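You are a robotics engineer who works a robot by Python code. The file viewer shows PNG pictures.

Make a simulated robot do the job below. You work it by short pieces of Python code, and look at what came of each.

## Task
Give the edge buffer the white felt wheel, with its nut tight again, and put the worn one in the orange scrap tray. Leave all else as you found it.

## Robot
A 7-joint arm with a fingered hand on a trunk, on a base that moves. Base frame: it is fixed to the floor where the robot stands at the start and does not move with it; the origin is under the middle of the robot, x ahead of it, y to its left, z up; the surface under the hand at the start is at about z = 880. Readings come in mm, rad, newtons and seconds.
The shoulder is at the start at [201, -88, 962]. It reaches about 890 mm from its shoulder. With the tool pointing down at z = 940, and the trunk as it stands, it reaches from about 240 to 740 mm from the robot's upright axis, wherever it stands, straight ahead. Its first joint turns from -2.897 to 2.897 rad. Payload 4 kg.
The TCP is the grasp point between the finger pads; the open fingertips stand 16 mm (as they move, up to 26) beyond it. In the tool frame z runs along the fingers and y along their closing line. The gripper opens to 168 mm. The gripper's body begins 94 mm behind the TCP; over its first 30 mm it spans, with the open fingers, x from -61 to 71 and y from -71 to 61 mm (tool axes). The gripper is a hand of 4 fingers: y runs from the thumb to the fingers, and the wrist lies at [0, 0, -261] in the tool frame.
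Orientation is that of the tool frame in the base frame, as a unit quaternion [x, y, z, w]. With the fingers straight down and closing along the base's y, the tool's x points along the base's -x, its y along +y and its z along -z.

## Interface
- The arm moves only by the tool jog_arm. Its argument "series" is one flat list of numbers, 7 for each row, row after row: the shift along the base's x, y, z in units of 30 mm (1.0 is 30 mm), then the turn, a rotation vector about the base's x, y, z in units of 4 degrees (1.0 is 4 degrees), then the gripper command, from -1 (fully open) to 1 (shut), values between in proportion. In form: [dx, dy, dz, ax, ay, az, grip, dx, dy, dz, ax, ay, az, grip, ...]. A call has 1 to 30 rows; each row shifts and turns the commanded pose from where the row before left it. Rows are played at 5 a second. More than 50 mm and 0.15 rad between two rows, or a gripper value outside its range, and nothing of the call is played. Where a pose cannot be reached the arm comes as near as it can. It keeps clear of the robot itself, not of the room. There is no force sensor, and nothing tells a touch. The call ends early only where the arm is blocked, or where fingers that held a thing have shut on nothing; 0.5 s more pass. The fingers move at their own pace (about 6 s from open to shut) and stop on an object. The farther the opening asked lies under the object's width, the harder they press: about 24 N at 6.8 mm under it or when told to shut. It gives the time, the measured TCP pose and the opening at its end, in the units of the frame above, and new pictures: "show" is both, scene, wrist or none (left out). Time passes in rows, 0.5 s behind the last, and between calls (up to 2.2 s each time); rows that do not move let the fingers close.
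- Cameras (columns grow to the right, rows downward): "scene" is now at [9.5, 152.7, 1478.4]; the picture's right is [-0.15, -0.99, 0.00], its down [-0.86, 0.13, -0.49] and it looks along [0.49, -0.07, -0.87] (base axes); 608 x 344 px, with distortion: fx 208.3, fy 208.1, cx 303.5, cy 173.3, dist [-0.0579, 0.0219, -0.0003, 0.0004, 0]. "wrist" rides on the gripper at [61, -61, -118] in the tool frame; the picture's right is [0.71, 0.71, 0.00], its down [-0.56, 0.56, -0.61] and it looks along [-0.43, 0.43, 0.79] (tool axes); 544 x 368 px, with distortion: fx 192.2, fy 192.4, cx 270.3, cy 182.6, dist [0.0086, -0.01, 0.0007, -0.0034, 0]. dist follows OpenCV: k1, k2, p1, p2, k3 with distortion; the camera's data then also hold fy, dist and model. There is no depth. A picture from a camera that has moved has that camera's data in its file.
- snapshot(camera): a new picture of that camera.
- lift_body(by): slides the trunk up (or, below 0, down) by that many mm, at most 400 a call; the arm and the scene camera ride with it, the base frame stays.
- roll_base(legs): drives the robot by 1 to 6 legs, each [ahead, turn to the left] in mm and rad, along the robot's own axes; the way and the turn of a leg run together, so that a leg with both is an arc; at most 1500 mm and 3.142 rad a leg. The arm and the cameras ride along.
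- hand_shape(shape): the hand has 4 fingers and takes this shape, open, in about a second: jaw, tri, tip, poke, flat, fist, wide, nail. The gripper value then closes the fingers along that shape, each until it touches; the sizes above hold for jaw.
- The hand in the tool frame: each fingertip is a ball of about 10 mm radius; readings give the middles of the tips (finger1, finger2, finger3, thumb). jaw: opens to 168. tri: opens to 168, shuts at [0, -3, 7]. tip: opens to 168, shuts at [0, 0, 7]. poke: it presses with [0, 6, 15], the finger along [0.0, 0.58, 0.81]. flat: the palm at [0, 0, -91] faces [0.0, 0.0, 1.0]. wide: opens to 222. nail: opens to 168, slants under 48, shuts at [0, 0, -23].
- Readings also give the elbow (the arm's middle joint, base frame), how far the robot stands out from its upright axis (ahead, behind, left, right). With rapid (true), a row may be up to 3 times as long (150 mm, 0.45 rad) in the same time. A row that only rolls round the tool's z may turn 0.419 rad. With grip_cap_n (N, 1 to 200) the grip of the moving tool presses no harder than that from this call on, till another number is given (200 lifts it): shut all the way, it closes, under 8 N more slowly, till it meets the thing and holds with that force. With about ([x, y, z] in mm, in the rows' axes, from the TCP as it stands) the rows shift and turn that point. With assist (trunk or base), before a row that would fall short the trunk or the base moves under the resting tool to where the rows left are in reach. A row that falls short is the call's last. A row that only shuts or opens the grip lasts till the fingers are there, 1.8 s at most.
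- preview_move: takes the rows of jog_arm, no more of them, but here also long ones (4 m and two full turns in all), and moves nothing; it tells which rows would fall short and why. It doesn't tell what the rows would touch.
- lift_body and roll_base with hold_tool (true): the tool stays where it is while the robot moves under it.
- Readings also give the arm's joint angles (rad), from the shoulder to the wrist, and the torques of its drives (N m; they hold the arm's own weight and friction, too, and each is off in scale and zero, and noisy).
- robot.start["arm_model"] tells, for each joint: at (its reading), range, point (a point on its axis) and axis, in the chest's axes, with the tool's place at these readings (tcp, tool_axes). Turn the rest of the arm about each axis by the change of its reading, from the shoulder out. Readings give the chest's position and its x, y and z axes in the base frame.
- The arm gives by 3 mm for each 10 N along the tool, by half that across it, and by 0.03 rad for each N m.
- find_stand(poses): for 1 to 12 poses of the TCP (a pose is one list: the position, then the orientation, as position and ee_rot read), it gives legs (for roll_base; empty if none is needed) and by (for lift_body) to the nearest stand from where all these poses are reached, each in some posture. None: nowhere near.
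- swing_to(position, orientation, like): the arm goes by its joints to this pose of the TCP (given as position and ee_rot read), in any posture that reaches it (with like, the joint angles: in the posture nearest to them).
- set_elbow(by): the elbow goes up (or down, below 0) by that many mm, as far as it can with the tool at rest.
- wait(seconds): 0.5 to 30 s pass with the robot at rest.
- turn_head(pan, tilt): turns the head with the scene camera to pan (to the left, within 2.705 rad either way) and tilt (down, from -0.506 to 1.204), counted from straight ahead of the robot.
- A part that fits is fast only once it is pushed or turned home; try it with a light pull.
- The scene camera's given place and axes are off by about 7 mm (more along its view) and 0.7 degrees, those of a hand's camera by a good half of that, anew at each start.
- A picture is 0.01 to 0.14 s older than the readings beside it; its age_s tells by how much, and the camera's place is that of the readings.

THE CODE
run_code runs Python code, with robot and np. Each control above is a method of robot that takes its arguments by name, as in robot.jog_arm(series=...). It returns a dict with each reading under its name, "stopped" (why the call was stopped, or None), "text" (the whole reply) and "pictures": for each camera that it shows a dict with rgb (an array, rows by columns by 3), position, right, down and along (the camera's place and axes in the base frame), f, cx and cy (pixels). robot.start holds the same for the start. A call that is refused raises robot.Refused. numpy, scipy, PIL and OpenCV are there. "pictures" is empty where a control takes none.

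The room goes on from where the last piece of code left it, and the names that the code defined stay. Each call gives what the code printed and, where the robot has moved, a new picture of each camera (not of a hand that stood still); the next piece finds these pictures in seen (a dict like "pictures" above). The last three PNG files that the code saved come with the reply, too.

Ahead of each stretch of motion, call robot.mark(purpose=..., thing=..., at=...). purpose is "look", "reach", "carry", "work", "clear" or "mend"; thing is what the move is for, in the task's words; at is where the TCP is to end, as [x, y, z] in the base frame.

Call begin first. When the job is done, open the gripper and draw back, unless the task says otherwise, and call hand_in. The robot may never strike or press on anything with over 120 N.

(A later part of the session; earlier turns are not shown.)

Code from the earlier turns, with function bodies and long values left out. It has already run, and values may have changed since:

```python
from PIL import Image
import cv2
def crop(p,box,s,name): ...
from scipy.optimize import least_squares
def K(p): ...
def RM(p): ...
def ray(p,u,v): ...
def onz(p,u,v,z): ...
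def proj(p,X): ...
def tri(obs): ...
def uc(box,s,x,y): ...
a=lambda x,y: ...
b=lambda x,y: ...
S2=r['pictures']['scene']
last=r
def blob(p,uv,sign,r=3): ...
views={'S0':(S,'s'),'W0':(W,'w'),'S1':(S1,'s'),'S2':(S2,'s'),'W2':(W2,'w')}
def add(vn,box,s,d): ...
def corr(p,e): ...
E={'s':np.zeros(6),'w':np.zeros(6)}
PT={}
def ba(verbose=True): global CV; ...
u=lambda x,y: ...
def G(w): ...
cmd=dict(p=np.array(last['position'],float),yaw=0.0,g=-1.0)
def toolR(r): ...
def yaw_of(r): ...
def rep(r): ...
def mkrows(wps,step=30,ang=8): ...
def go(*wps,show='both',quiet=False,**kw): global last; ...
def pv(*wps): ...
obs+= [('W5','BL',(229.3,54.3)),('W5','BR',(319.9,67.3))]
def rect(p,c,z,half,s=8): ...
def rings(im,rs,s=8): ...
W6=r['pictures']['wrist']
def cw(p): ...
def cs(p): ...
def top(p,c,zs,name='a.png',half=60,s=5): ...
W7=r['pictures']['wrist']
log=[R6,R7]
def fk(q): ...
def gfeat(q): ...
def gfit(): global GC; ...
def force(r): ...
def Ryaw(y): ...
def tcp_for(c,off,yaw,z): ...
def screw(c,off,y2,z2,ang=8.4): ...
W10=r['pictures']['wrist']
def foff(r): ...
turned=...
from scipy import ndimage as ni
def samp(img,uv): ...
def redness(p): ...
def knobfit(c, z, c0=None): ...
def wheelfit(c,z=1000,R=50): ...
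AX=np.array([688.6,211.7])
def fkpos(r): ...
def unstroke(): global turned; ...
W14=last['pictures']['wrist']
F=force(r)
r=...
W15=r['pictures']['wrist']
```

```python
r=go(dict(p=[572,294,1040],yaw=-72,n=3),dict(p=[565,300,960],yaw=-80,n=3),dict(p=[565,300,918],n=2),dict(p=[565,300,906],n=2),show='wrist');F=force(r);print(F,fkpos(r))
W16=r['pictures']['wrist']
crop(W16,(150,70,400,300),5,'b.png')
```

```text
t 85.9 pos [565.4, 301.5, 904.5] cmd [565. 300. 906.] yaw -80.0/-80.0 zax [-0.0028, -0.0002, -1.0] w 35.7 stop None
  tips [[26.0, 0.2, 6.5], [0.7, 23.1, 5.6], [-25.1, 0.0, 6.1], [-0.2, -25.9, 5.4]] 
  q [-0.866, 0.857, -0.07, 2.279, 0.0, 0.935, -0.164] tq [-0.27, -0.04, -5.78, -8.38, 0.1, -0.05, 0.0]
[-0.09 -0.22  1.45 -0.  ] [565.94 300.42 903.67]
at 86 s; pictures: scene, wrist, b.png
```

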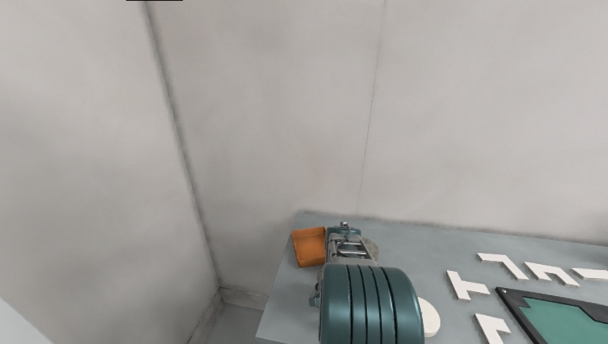

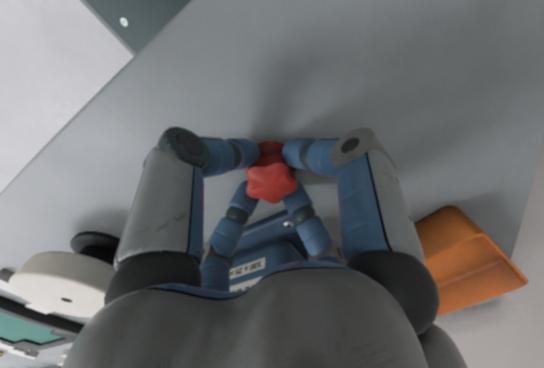

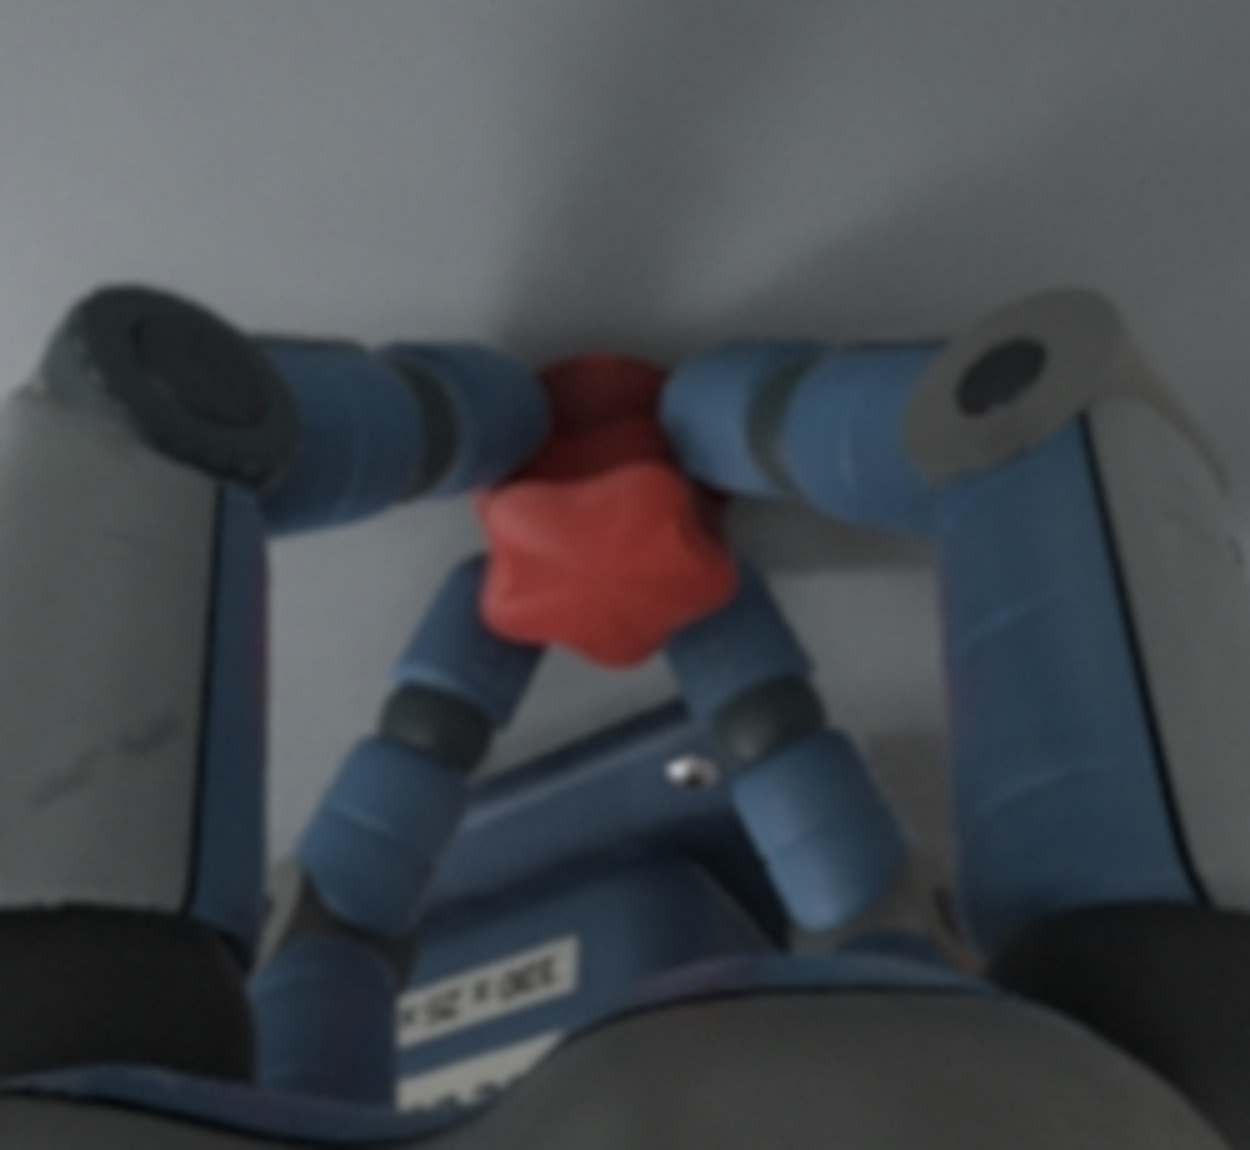

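```python
for i in range(3):
    r=go(dict(p=cmd['p']-[0,0,2.5],n=1),show='wrist',quiet=True);F=force(r);print(cmd['p'],r['position'],F,fkpos(r))
    if F[2]<-1.5: break
W17=r['pictures']['wrist'];Rset=r
crop(W17,(0,200,160,330),8,'a.png')
crop(W17,(150,70,400,300),5,'b.png')
```

```text
[565.  300.  903.5] [564.0, 301.5, 902.3] [ 0.43 -0.25  0.4   0.02] [565.35 300.49 902.13]
[565. 300. 901.] [564.7, 300.2, 899.5] [-0.09 -0.26  0.94 -0.01] [566.   299.74 899.53]
[565.  300.  898.5] [564.7, 300.2, 899.3] [ 0.71 -0.16 -5.4  -0.02] [565.69 299.73 898.5 ]
at 87 s; pictures: scene, wrist, a.png, b.png
```

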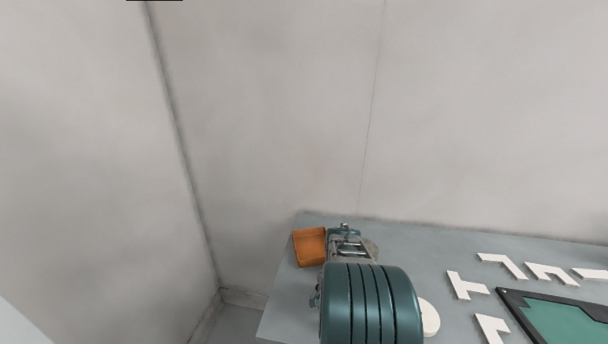

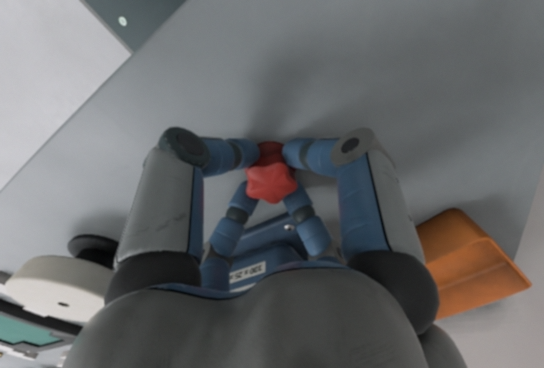

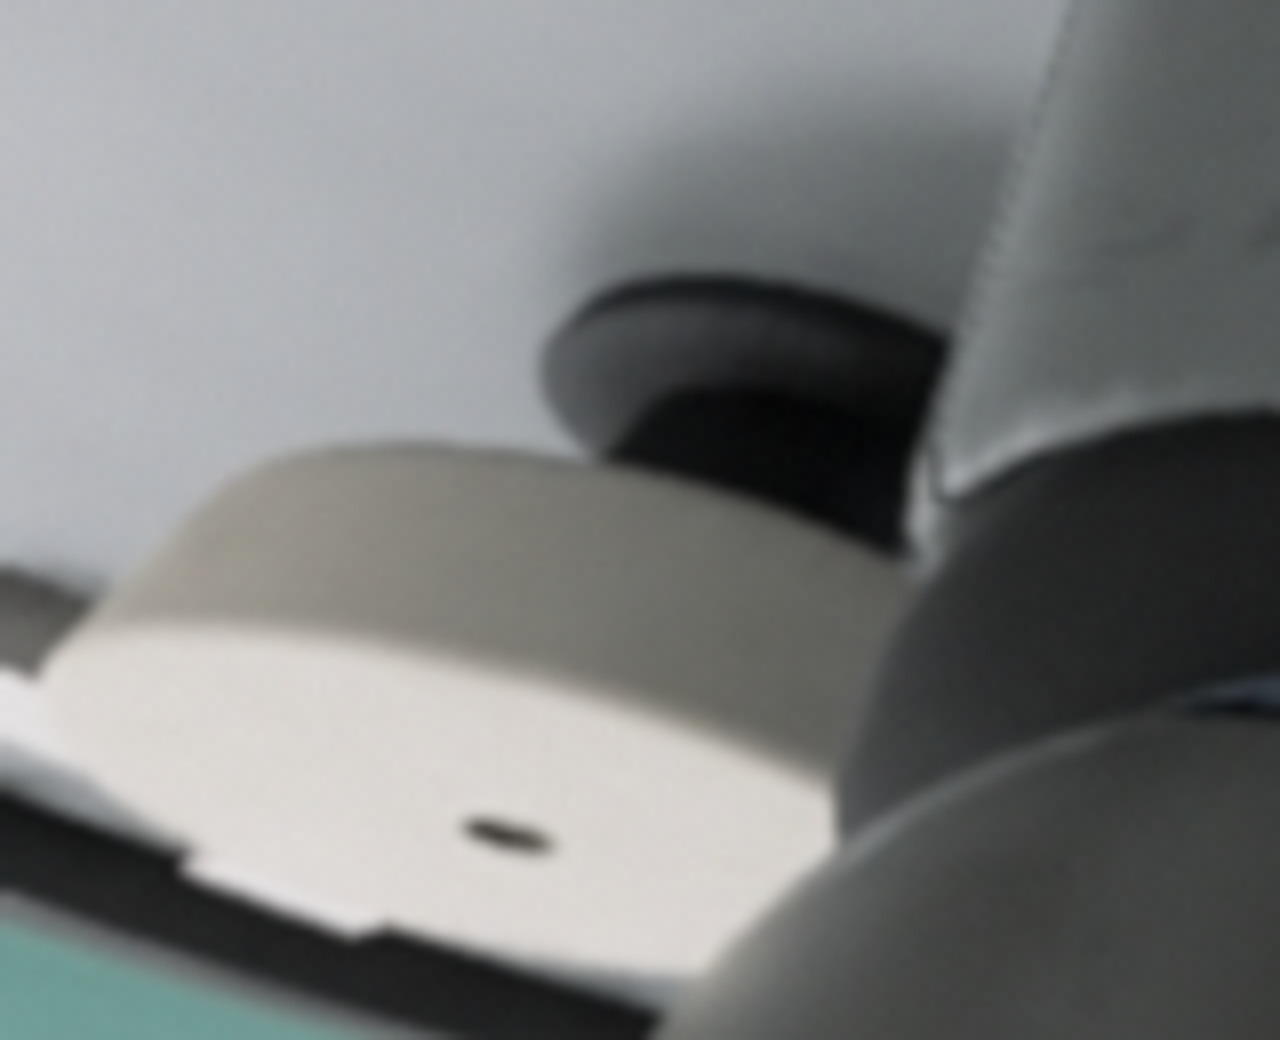

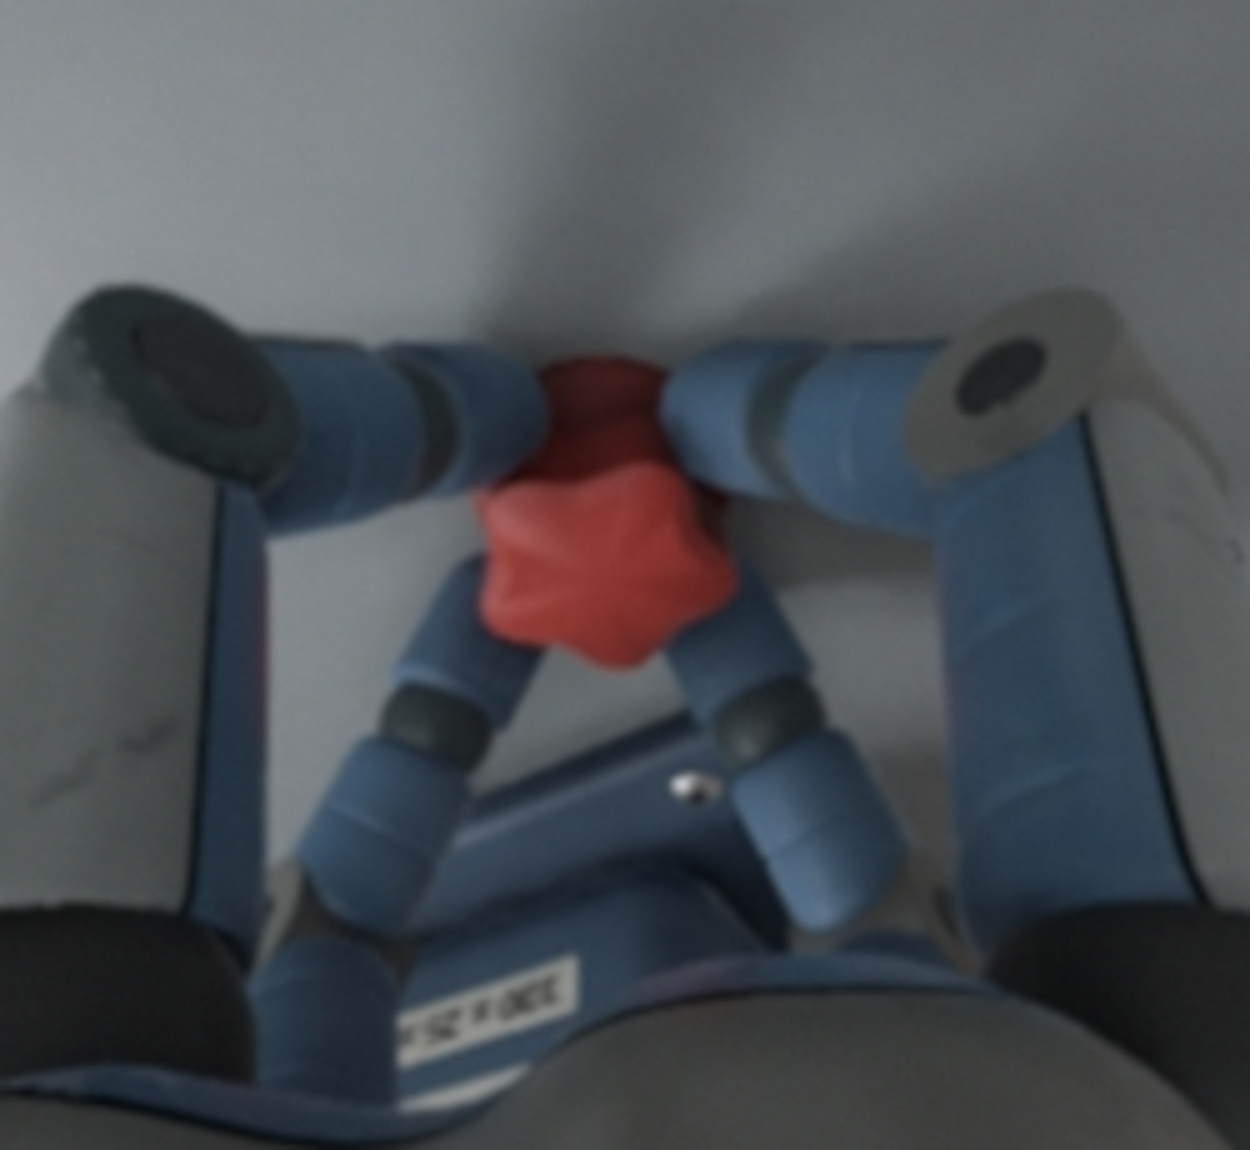

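```python
robot.mark(purpose='clear',thing='nut',at=[565,300,960])
r=go(dict(p=[565,300,900.5],g=G(62),n=1),dict(n=1),dict(p=[565,300,950],g=G(126),n=2),show='wrist');W18=r['pictures']['wrist'];R18=r
robot.mark(purpose='reach',thing='worn wheel',at=[*AX,1020])
r=go(dict(p=[572,295,1040],n=3),dict(p=[610,268,1078],yaw=-72,n=2),dict(p=[670,225,1082],yaw=-65,n=2),dict(p=[*AX,1068],yaw=-63,n=2));W19=r['pictures']['wrist'];R19=r
crop(W19,(180,70,360,250),7,'b.png')
top(W18,[565,300],((880,[20]),(908,[16,20])),half=40,s=7)
crop(W6,(0,0,220,190),6,'c.png')
```

```text
t 88.6 pos [564.1, 301.7, 947.5] cmd [565. 300. 950.] yaw -80.0/-80.0 zax [-0.0028, -0.0002, -1.0] w 122.0 stop None
  tips [[70.8, 0.1, 7.3], [0.6, 68.9, 7.0], [-68.6, 0.1, 7.5], [-0.1, -70.0, 6.9]] 
  q [-0.857, 0.843, -0.154, 2.197, 0.002, 1.098, -0.159] tq [0.46, -0.1, -4.73, -9.56, 0.1, -0.04, 0.0]
t 90.9 pos [688.4, 212.4, 1067.6] cmd [ 688.6  211.7 1068. ] yaw -62.9/-63.0 zax [-0.0027, -0.0007, -1.0] w 126.9 stop None
  tips [[71.7, 0.6, 6.8], [-0.1, 72.1, 7.2], [-71.9, -0.5, 7.0], [0.7, -72.8, 6.9]] 
  q [-0.421, 0.518, 0.105, 1.489, -0.073, 1.552, -0.497] tq [-0.87, 0.4, -8.05, -9.34, -0.01, -0.08, -0.04]
at 91 s; pictures: scene, wrist, b.png, a.png, c.png
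```

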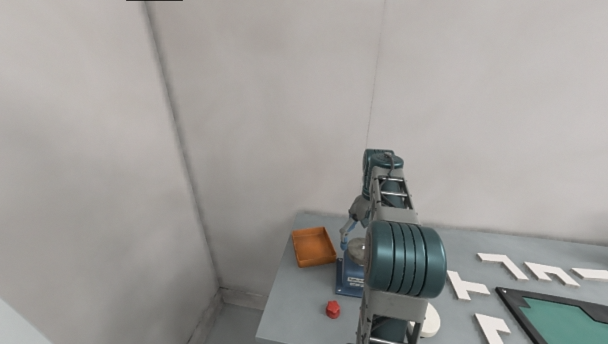

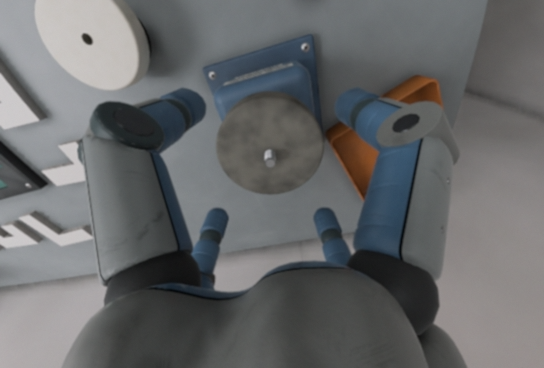

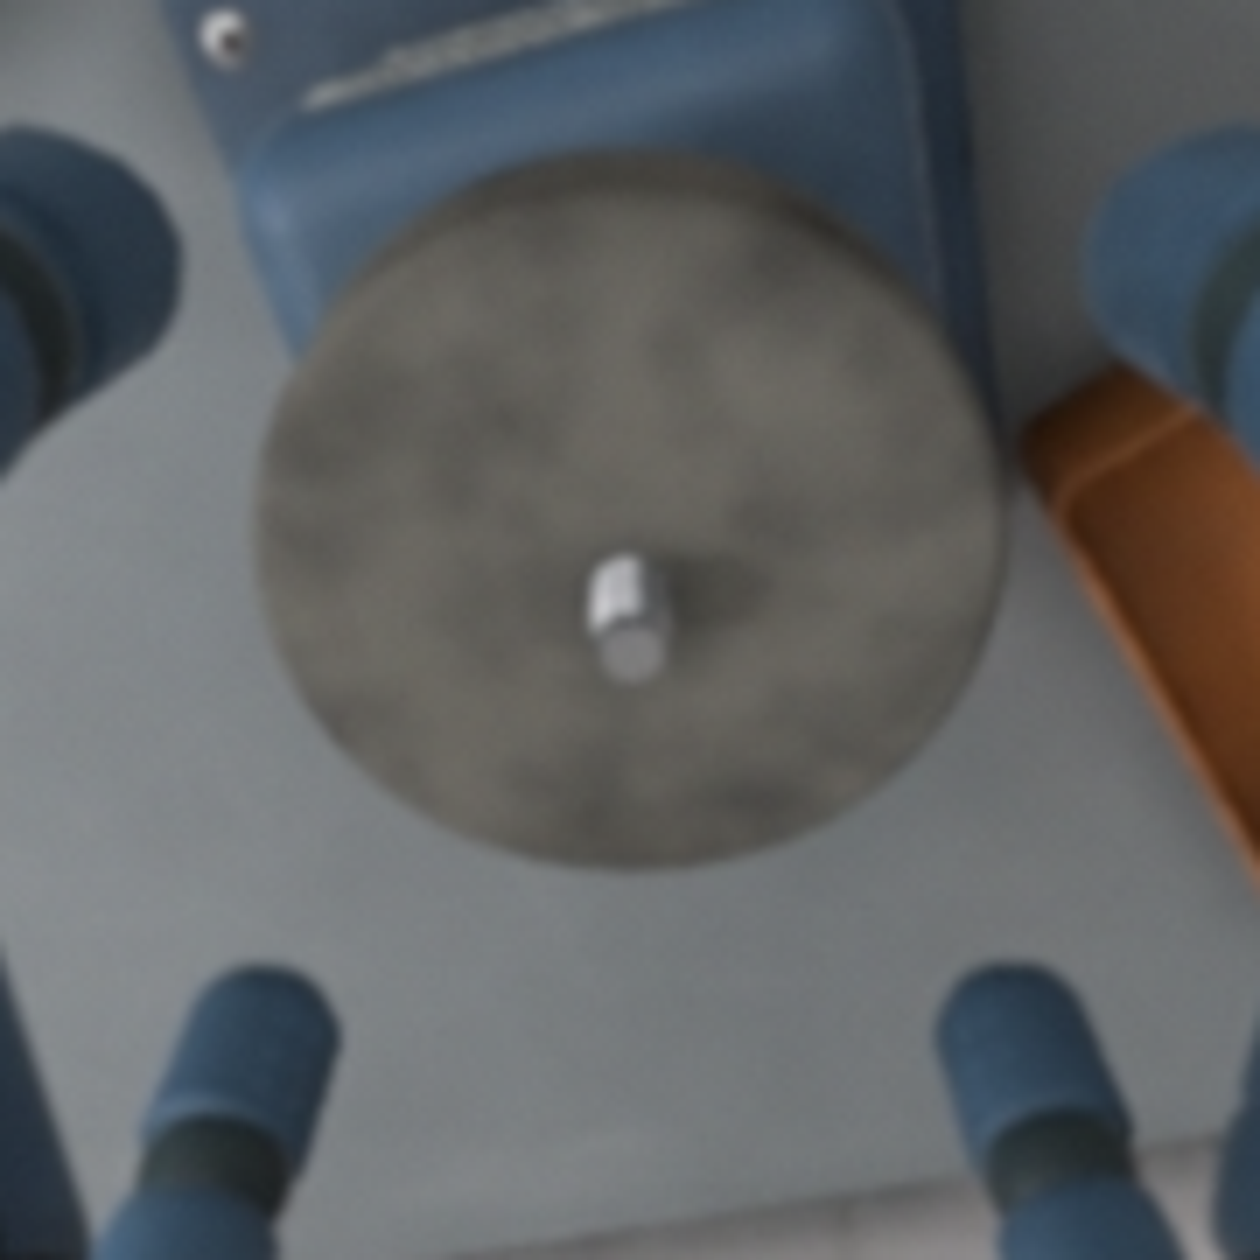

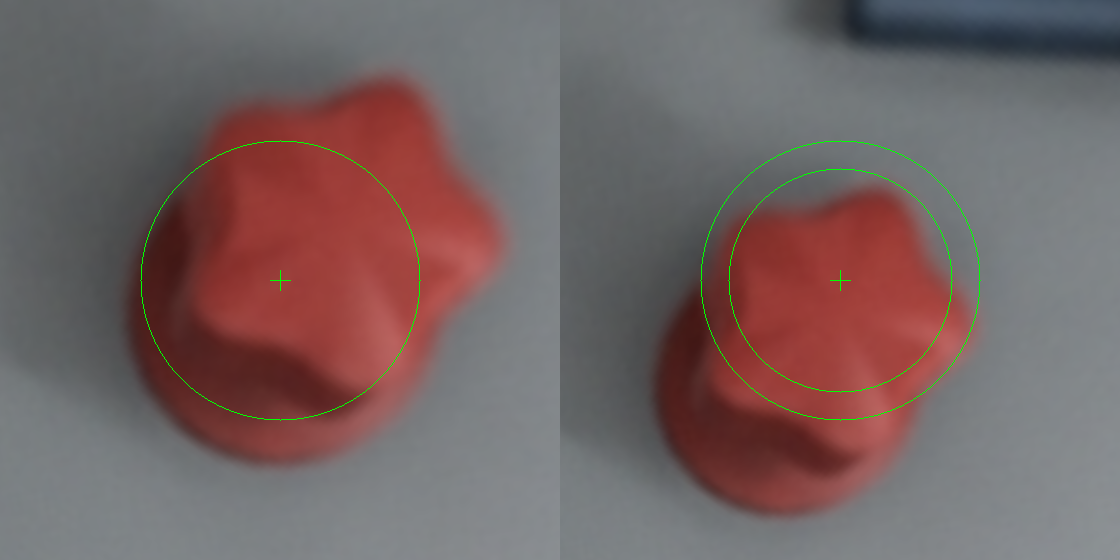

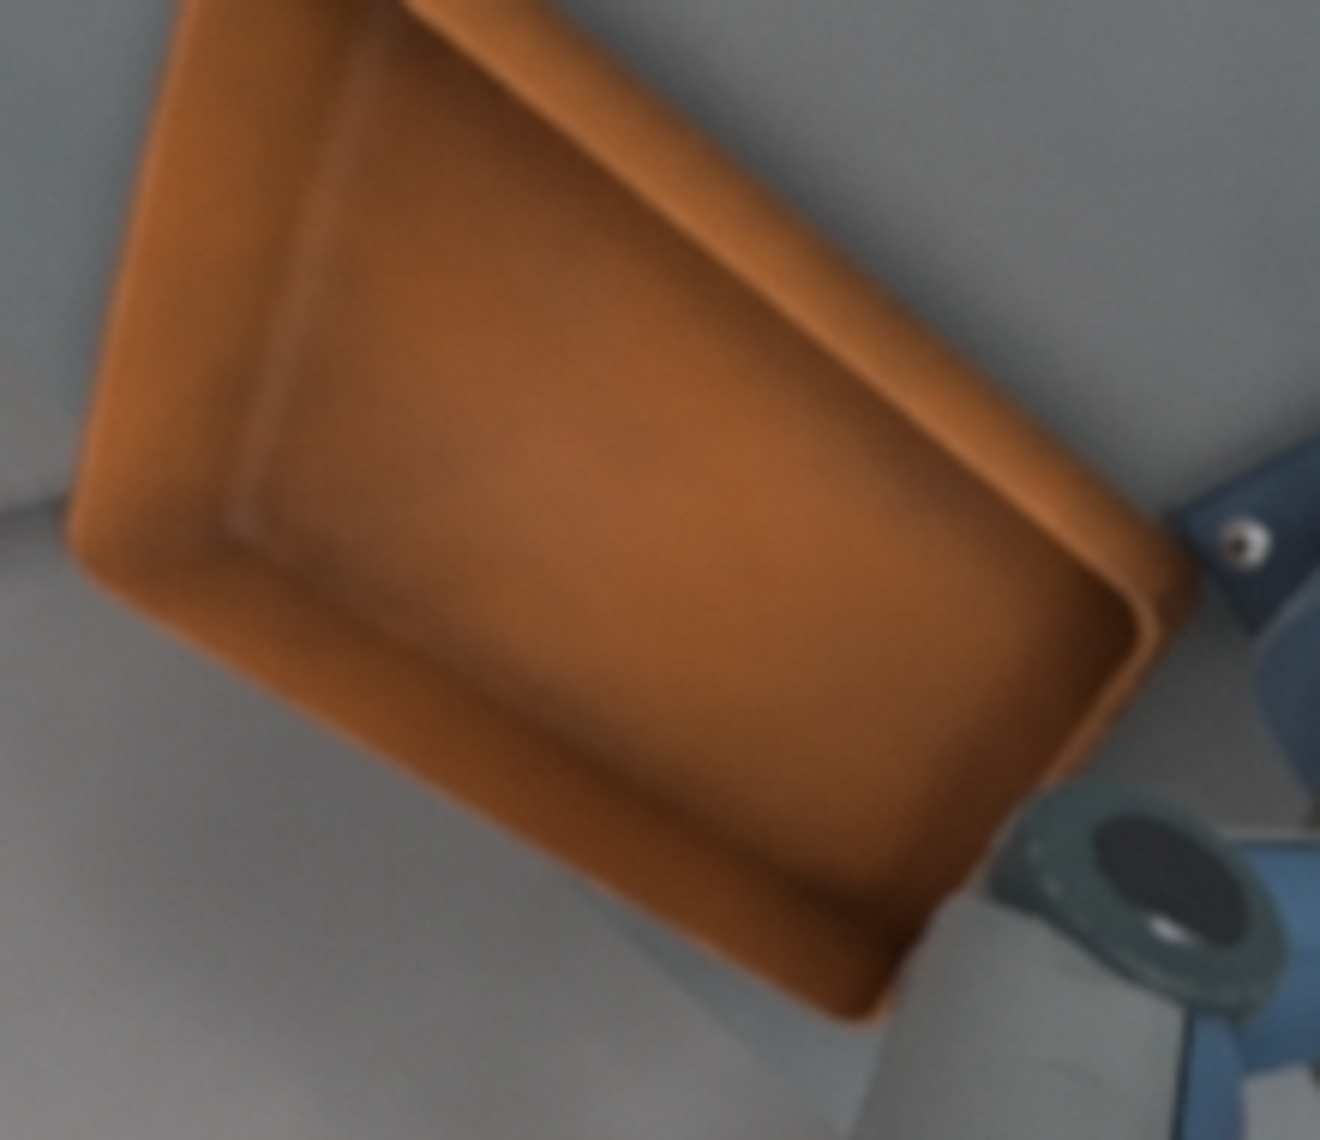

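```python
def addview(n,p): views[n]=(p,'w')
addview('W6',W6);add('W6',(180,70),7,dict(BL=(192,143)));obs+=[('W6','BR',(297.3,43.8)),('W6','hole',blob(W6,(408.5,165),-1))]
addview('W7',W7);add('W7',(180,70),7,dict(FL=(189,218),BL=(1033,403),hole=(548,1135)))
obs=[o for o in obs if not(o[0]=='W7' and o[1]=='BL')];add('W7',(180,70),7,dict(BR=(1033,403)))
addview('W10',W10);add('W10',(180,70),7,dict(BL=(205,321),FR=(1066,284)));obs+=[('W10','hole',blob(W10,(443,102),-1))]
addview('W14',W14);add('W14',(180,70),7,dict(BR=(205,282),FL=(1063,272)))
addview('W15',W15);add('W15',(150,70),5,dict(FR=(286,229),FL=(681,217)));obs+=[('W15','hole',blob(W15,(103,76),-1))]
addview('W16',W16);add('W16',(150,70),5,dict(FL=(692,772)))
addview('W17',W17);add('W17',(150,70),5,dict(FL=(695,788)));add('W17',(0,200),8,dict(hole=(507,835)))
addview('W19',W19);add('W19',(180,70),7,dict(FR=(227,37)));obs+=[('W19','hole',blob(W19,(87,38),-1)),('W19','FL',(304.3,46.8))]
import inspect
def ba():
    names=sorted({o[1] for o in obs})
    X0=[tri([(views[v][0],*uv) for v,k,uv in obs if k==n])[0] for n in names]
    vn=sorted({o[0] for o in obs})
    def f(x):
        e={'s':x[:6],'w':x[6:12]}; X=x[12:12+3*len(names)].reshape(-1,3); V=x[12+3*len(names):].reshape(-1,6)
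        cs={v:corr(views[v][0],e[views[v][1]]+V[i]) for i,v in enumerate(vn)}
        res=[(proj(cs[v],X[names.index(k)])[0]-uv)/0.3 for v,k,uv in obs]
        return np.concatenate(res+[x[:3]/[4,4,7],x[3:6]/.009,x[6:9]/[2.5,2.5,4],x[9:12]/.005,(V/[1,1,1,.0025,.0025,.0025]).ravel()])
    s=least_squares(f,np.concatenate([np.zeros(12),np.ravel(X0),np.zeros(6*len(vn))]),x_scale='jac')
    sd=np.sqrt(np.diag(np.linalg.inv(s.jac.T@s.jac)))
    E['s']=s.x[:6];E['w']=s.x[6:12]
    for i,n in enumerate(names):
        PT[n]=s.x[12+3*i:15+3*i]; print(n,PT[n],sd[12+3*i:15+3*i])
    V=s.x[12+3*len(names):].reshape(-1,6)
    global CV; CV={v:corr(views[v][0],E[views[v][1]]+V[i]) for i,v in enumerate(vn)}
    print('Es',E['s']*[1,1,1,57.3,57.3,57.3],'Ew',E['w']*[1,1,1,57.3,57.3,57.3],'rms px',np.sqrt(np.mean(s.fun[:2*len(obs)]**2))*.3,'max',abs(s.fun).max())
ba()
c=CV['W19']
for z in (1034,1038,1042): print(z,onz(c,*uc((180,70),7,631,654),z))
Image.fromarray(np.hstack([rings(rect(c,AX,z,60,5),[5,50],5) for z in (1021,1025)])).save('b.png')
TC=np.array([812,378.])
def grid(im,s,half):
    im=im.copy()
    for k in range(0,2*half+1,20):
        cv2.line(im,(k*s,0),(k*s,im.shape[0]),(0,255,0) if k==half else (0,110,0),1);cv2.line(im,(0,k*s),(im.shape[0],k*s),(0,255,0) if k==half else (0,110,0),1)
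    return im
Image.fromarray(np.vstack([np.hstack([grid(rect(cc,TC,z,120,2),2,120) for cc in (CV['W6'],CV['W17'],CV['S2'])]) for z in (920,880)])).save('a.png')
```

```text
BL [755.87 269.28 893.05] [0.63 0.76 3.42]
BR [747.55 143.49 890.81] [0.55 0.58 3.09]
FL [629.72 277.37 890.68] [0.48 0.45 2.94]
FR [621.82 151.07 889.9 ] [0.47 0.48 3.  ]
hole [549.37  59.35 938.53] [0.62 0.62 2.89]
nut [ 689.84  210.92 1055.58] [1.14 0.89 2.91]
Es [-1.2  -3.05  5.35 -0.08  0.4   0.39] Ew [ 0.16 -0.92 -1.53 -0.4  -0.04 -0.17] rms px 0.13395193726807603 max 1.4192835392678187
1034 [ 695.46  209.36 1034.  ]
1038 [ 693.15  210.12 1038.  ]
1042 [ 690.85  210.89 1042.  ]
at 91 s; pictures: b.png, a.png
```

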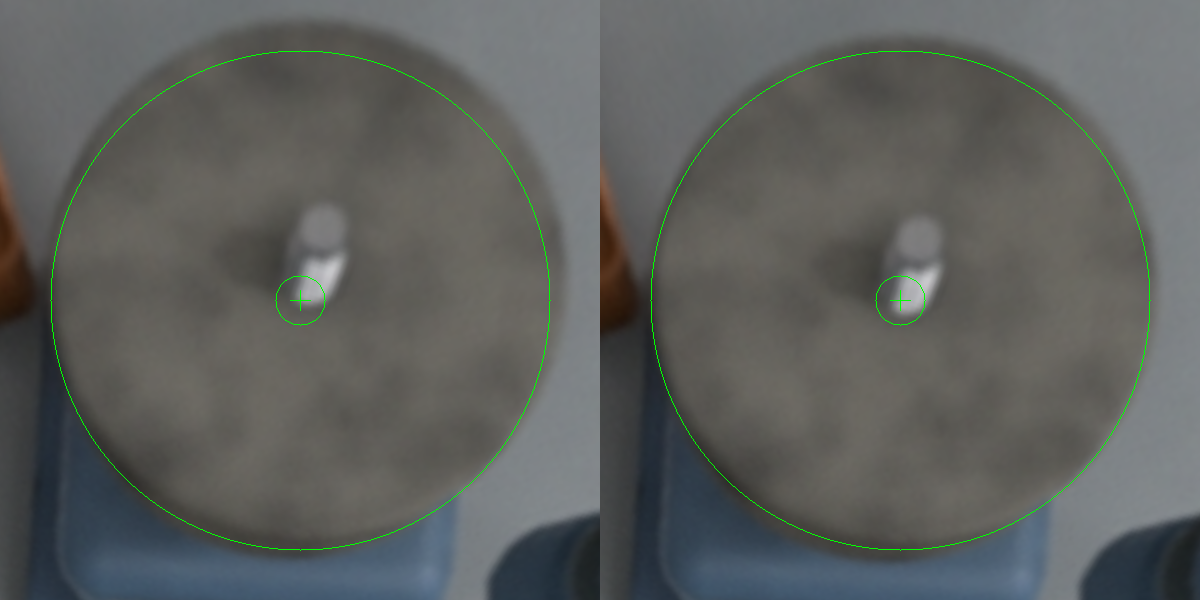

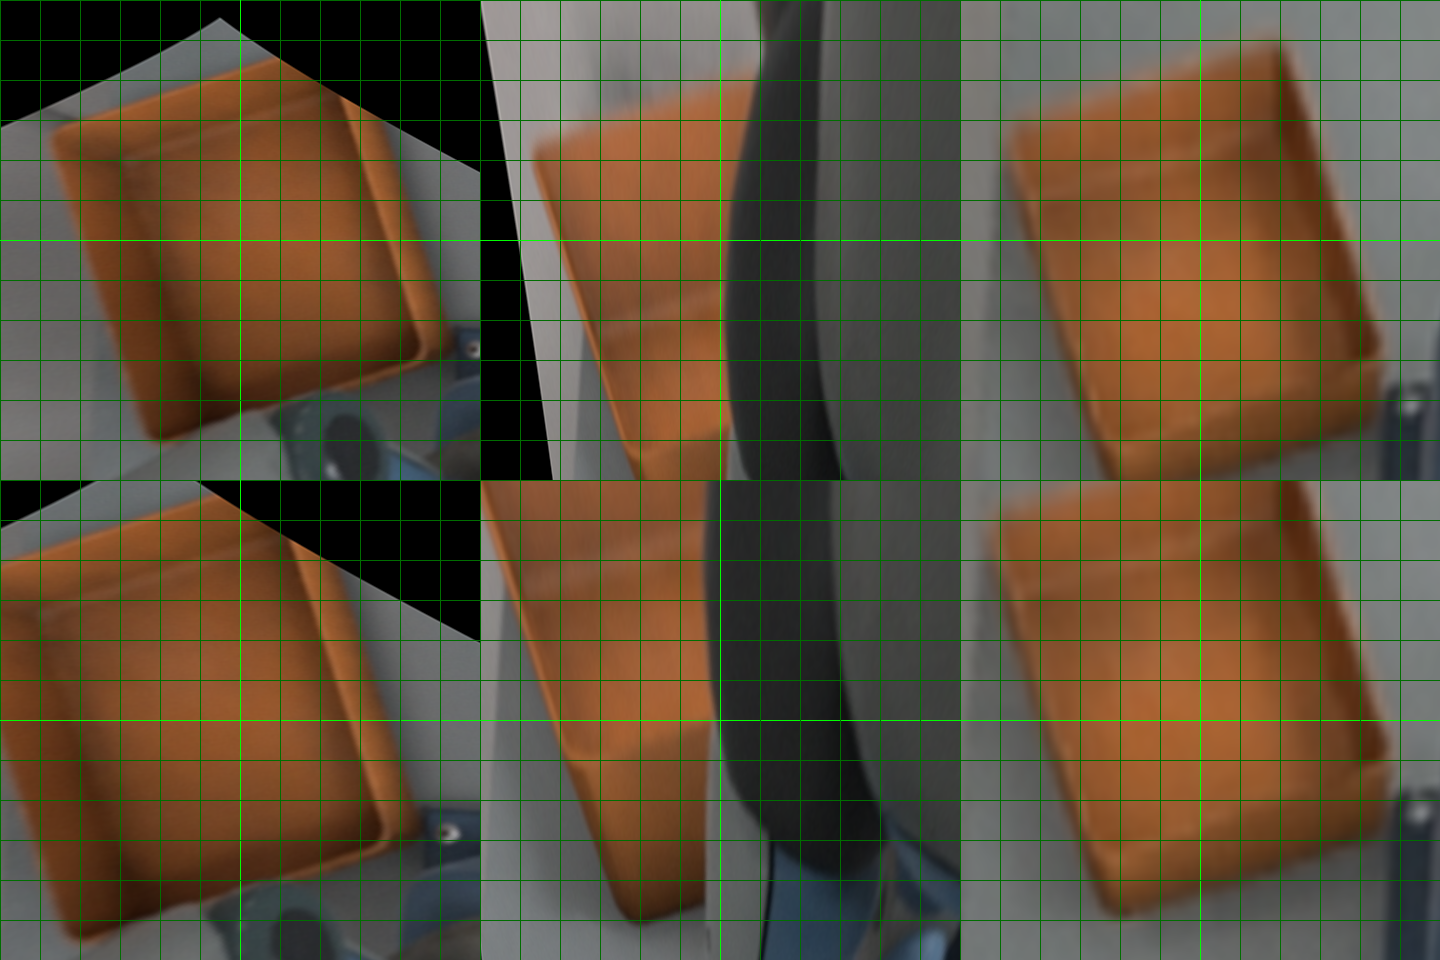

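```python
TC=np.array([810,378.])
pv(dict(p=[*AX,1022],yaw=-50),dict(p=[*AX,1085]),dict(p=[750,295,1075],yaw=-38),dict(p=[795,360,1020],yaw=-27),dict(p=[*TC,960]),dict(p=[*TC,902]),dict(p=[*TC,980]))
r=go(dict(p=[*AX,1022],yaw=-50,g=G(118),n=3),dict(g=1,n=1),dict(n=1),show='wrist');R20=r;print(force(r),foff(r),fkpos(r))
W20=r['pictures']['wrist']
crop(W20,(150,60,390,280),5,'b.png')
robot.mark(purpose='carry',thing='worn wheel',at=[*TC,902])
r=go(dict(p=[*AX,1034],n=2),show='wrist');R21=r;print(force(r),foff(r),fkpos(r))
W21=r['pictures']['wrist']
crop(W21,(150,60,390,280),5,'a.png')
```

```text
every row is in reach
fingertips at the last pose, as now bent (base frame): [[745.0, 411.0, 971.0], [842.0, 442.0, 971.0], [874.0, 345.0, 971.0], [777.0, 314.0, 971.0]]
t 93.7 pos [687.1, 210.3, 1019.2] cmd [ 688.6  211.7 1022. ] yaw -49.9/-50.0 zax [-0.001, 0.0027, -1.0] w 92.3 stop None
  tips [[55.4, 0.1, 6.2], [0.2, 56.8, 7.1], [-56.1, -0.2, 5.5], [-0.4, -55.4, 6.1]] 
  q [-0.414, 0.501, 0.093, 1.672, -0.017, 1.381, -0.766] tq [-0.38, 0.03, -8.32, -10.54, -0.19, -0.18, 0.01]
[ 0.9   0.76  1.55 -0.  ] [-0.35  0.7 ] [ 687.77  210.28 1019.09]
t 94.4 pos [687.8, 210.5, 1031.2] cmd [ 688.6  211.7 1034. ] yaw -49.9/-50.0 zax [-0.001, 0.0027, -1.0] w 92.3 stop None
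  tips [[55.4, 0.1, 6.2], [0.2, 56.8, 7.1], [-56.1, -0.2, 5.5], [-0.4, -55.4, 6.1]] 
  q [-0.407, 0.492, 0.091, 1.634, -0.023, 1.421, -0.761] tq [-0.16, -0.43, -8.18, -11.81, -0.33, -0.51, 0.05]
[ 2.59  1.5   2.48 -0.03] [-0.35  0.7 ] [ 688.37  210.41 1030.75]
at 94 s; pictures: scene, wrist, b.png, a.png
```

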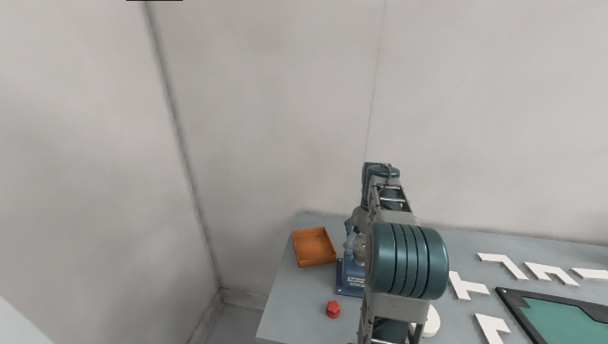

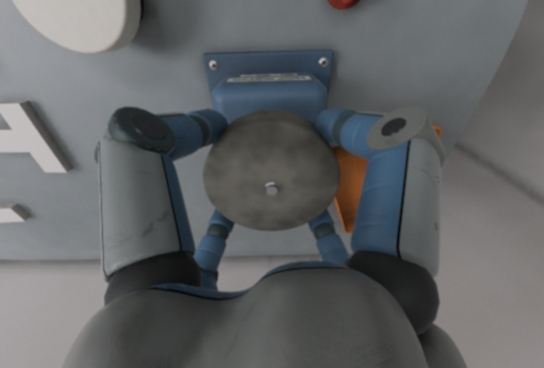

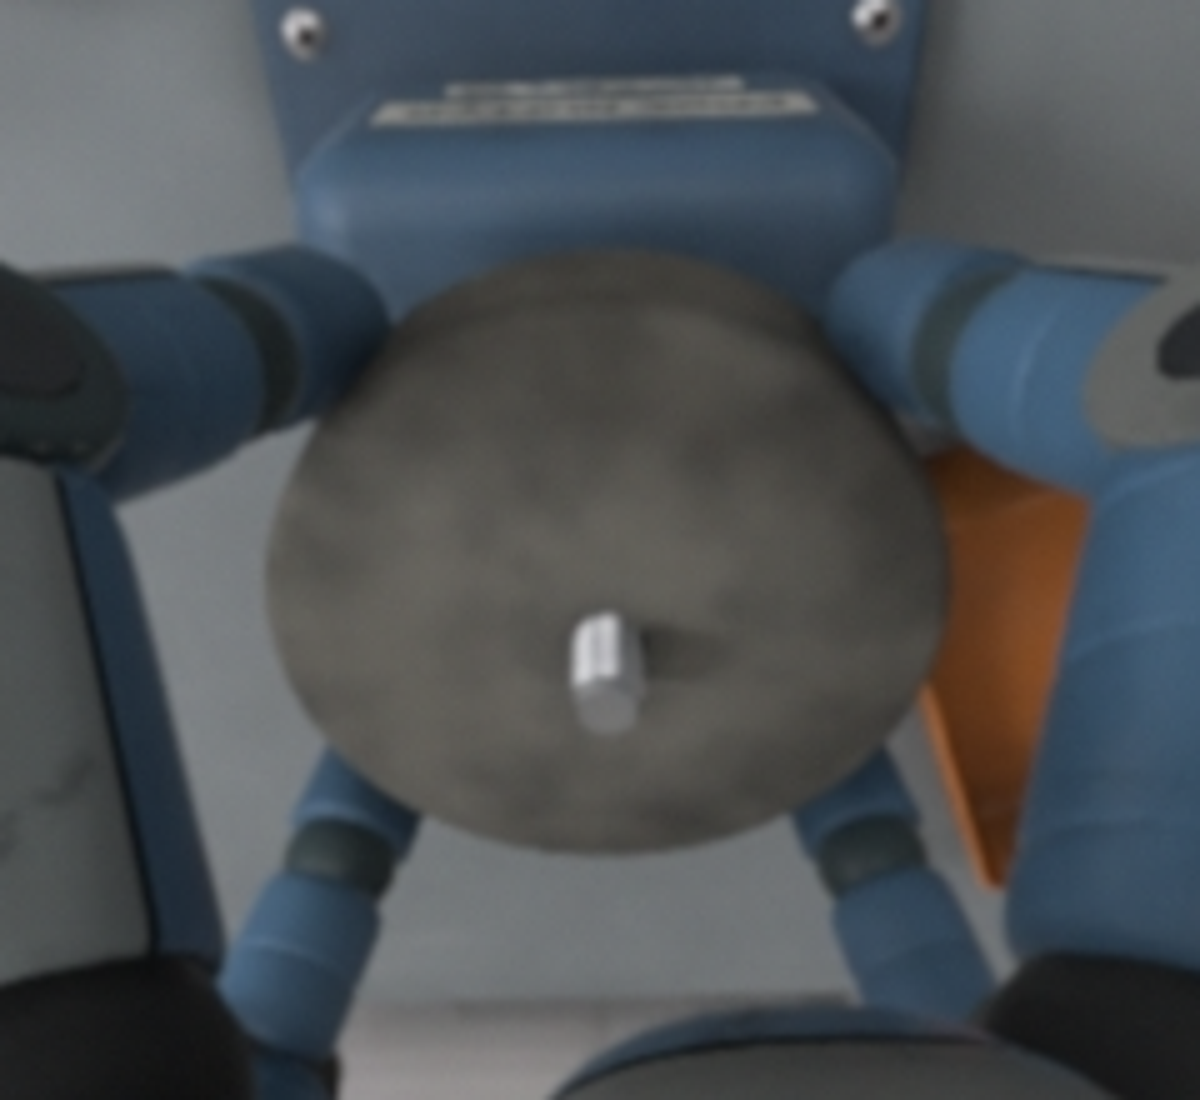

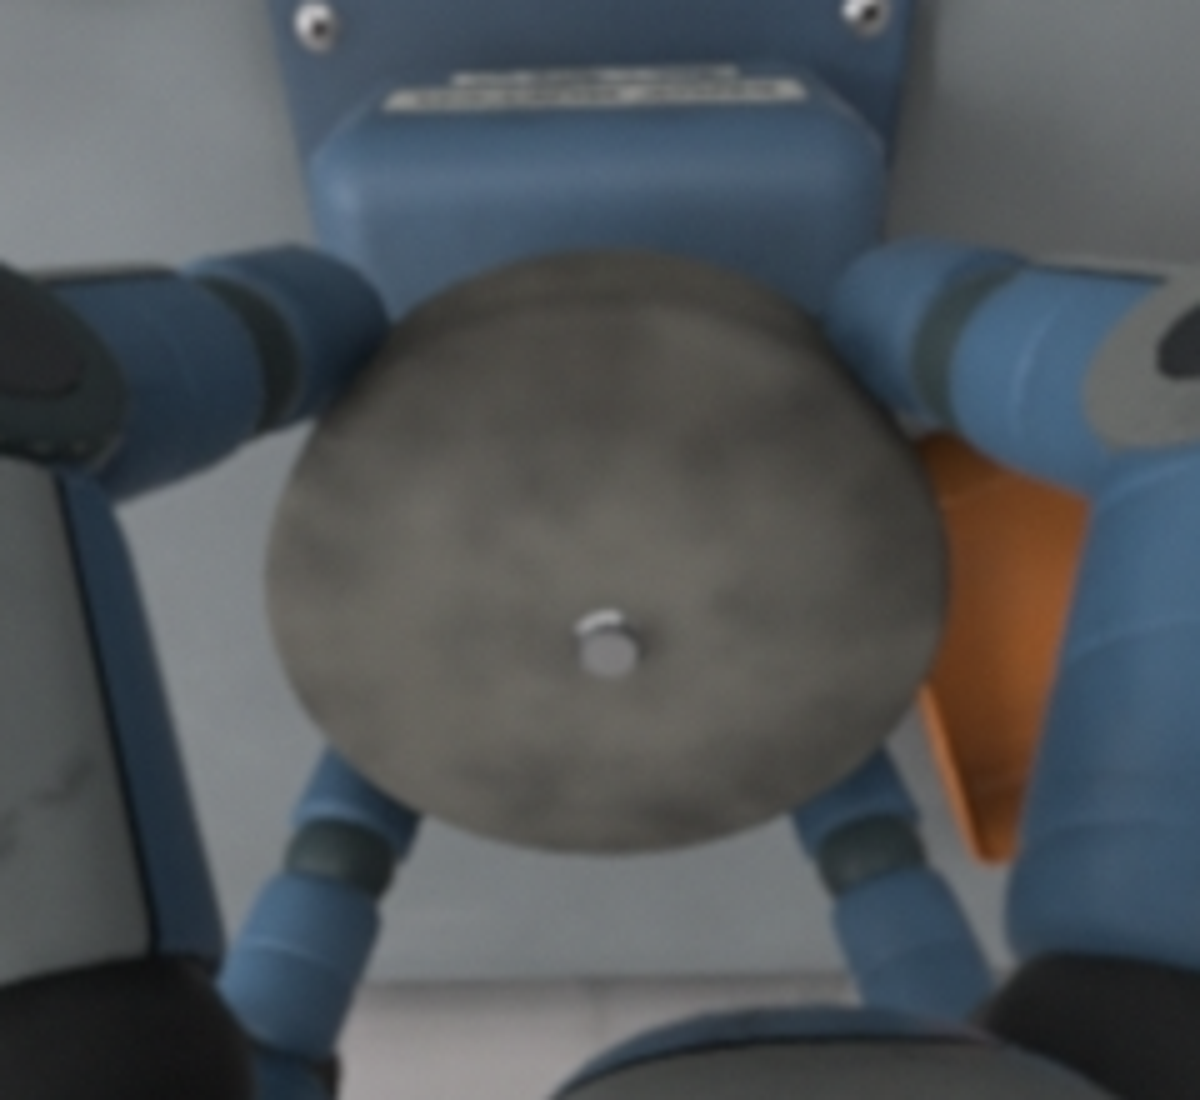

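```python
r=go(dict(p=[688.3,211.5,1059],n=3),show='wrist');R22=r;F=force(r);print(F,foff(r),fkpos(r));W22=r['pictures']['wrist']
assert F[2]<12
crop(W22,(150,40,390,260),5,'a.png')
r=go(dict(p=[688.3,211.5,1079],n=2),dict(p=[705,235,1083],yaw=-47,n=1),dict(p=[765,315,1070],yaw=-36,n=3),dict(p=[800,364,1020],yaw=-29,n=2),dict(p=[*TC,985],yaw=-27,n=1),dict(p=[*TC,950],n=2));R23=r;print(force(r),foff(r),fkpos(r));W23=r['pictures']['wrist']
Image.fromarray(grid(rect(cw(W23),TC,917,120,4),4,120)).save('b.png')
```

```text
t 95.4 pos [689.1, 211.7, 1056.9] cmd [ 688.3  211.5 1059. ] yaw -49.9/-50.0 zax [-0.0036, 0.0017, -1.0] w 92.3 stop None
  tips [[55.4, 0.1, 6.2], [0.2, 56.8, 7.1], [-56.1, -0.2, 5.5], [-0.4, -55.4, 6.1]] 
  q [-0.393, 0.476, 0.091, 1.545, -0.044, 1.511, -0.737] tq [-0.2, -0.4, -8.04, -12.04, -0.29, -0.64, 0.06]
[ 3.09  1.43  2.65 -0.04] [-0.35  0.7 ] [ 688.73  210.38 1056.43]
t 97.9 pos [809.7, 379.2, 947.5] cmd [810. 378. 950.] yaw -27.1/-27.0 zax [-0.0039, 0.0009, -1.0] w 92.2 stop None
  tips [[55.4, 0.1, 6.2], [0.2, 56.8, 7.1], [-56.1, -0.2, 5.5], [-0.4, -55.4, 6.1]] 
  q [-0.457, 0.188, 0.728, 0.981, -0.016, 1.433, -0.81] tq [-0.57, 0.24, -14.22, -9.98, 0.13, -0.1, -0.06]
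[ 0.43 -0.07  0.66  0.04] [-0.35  0.7 ] [810.64 376.67 949.29]
at 98 s; pictures: scene, wrist, a.png, b.png
```

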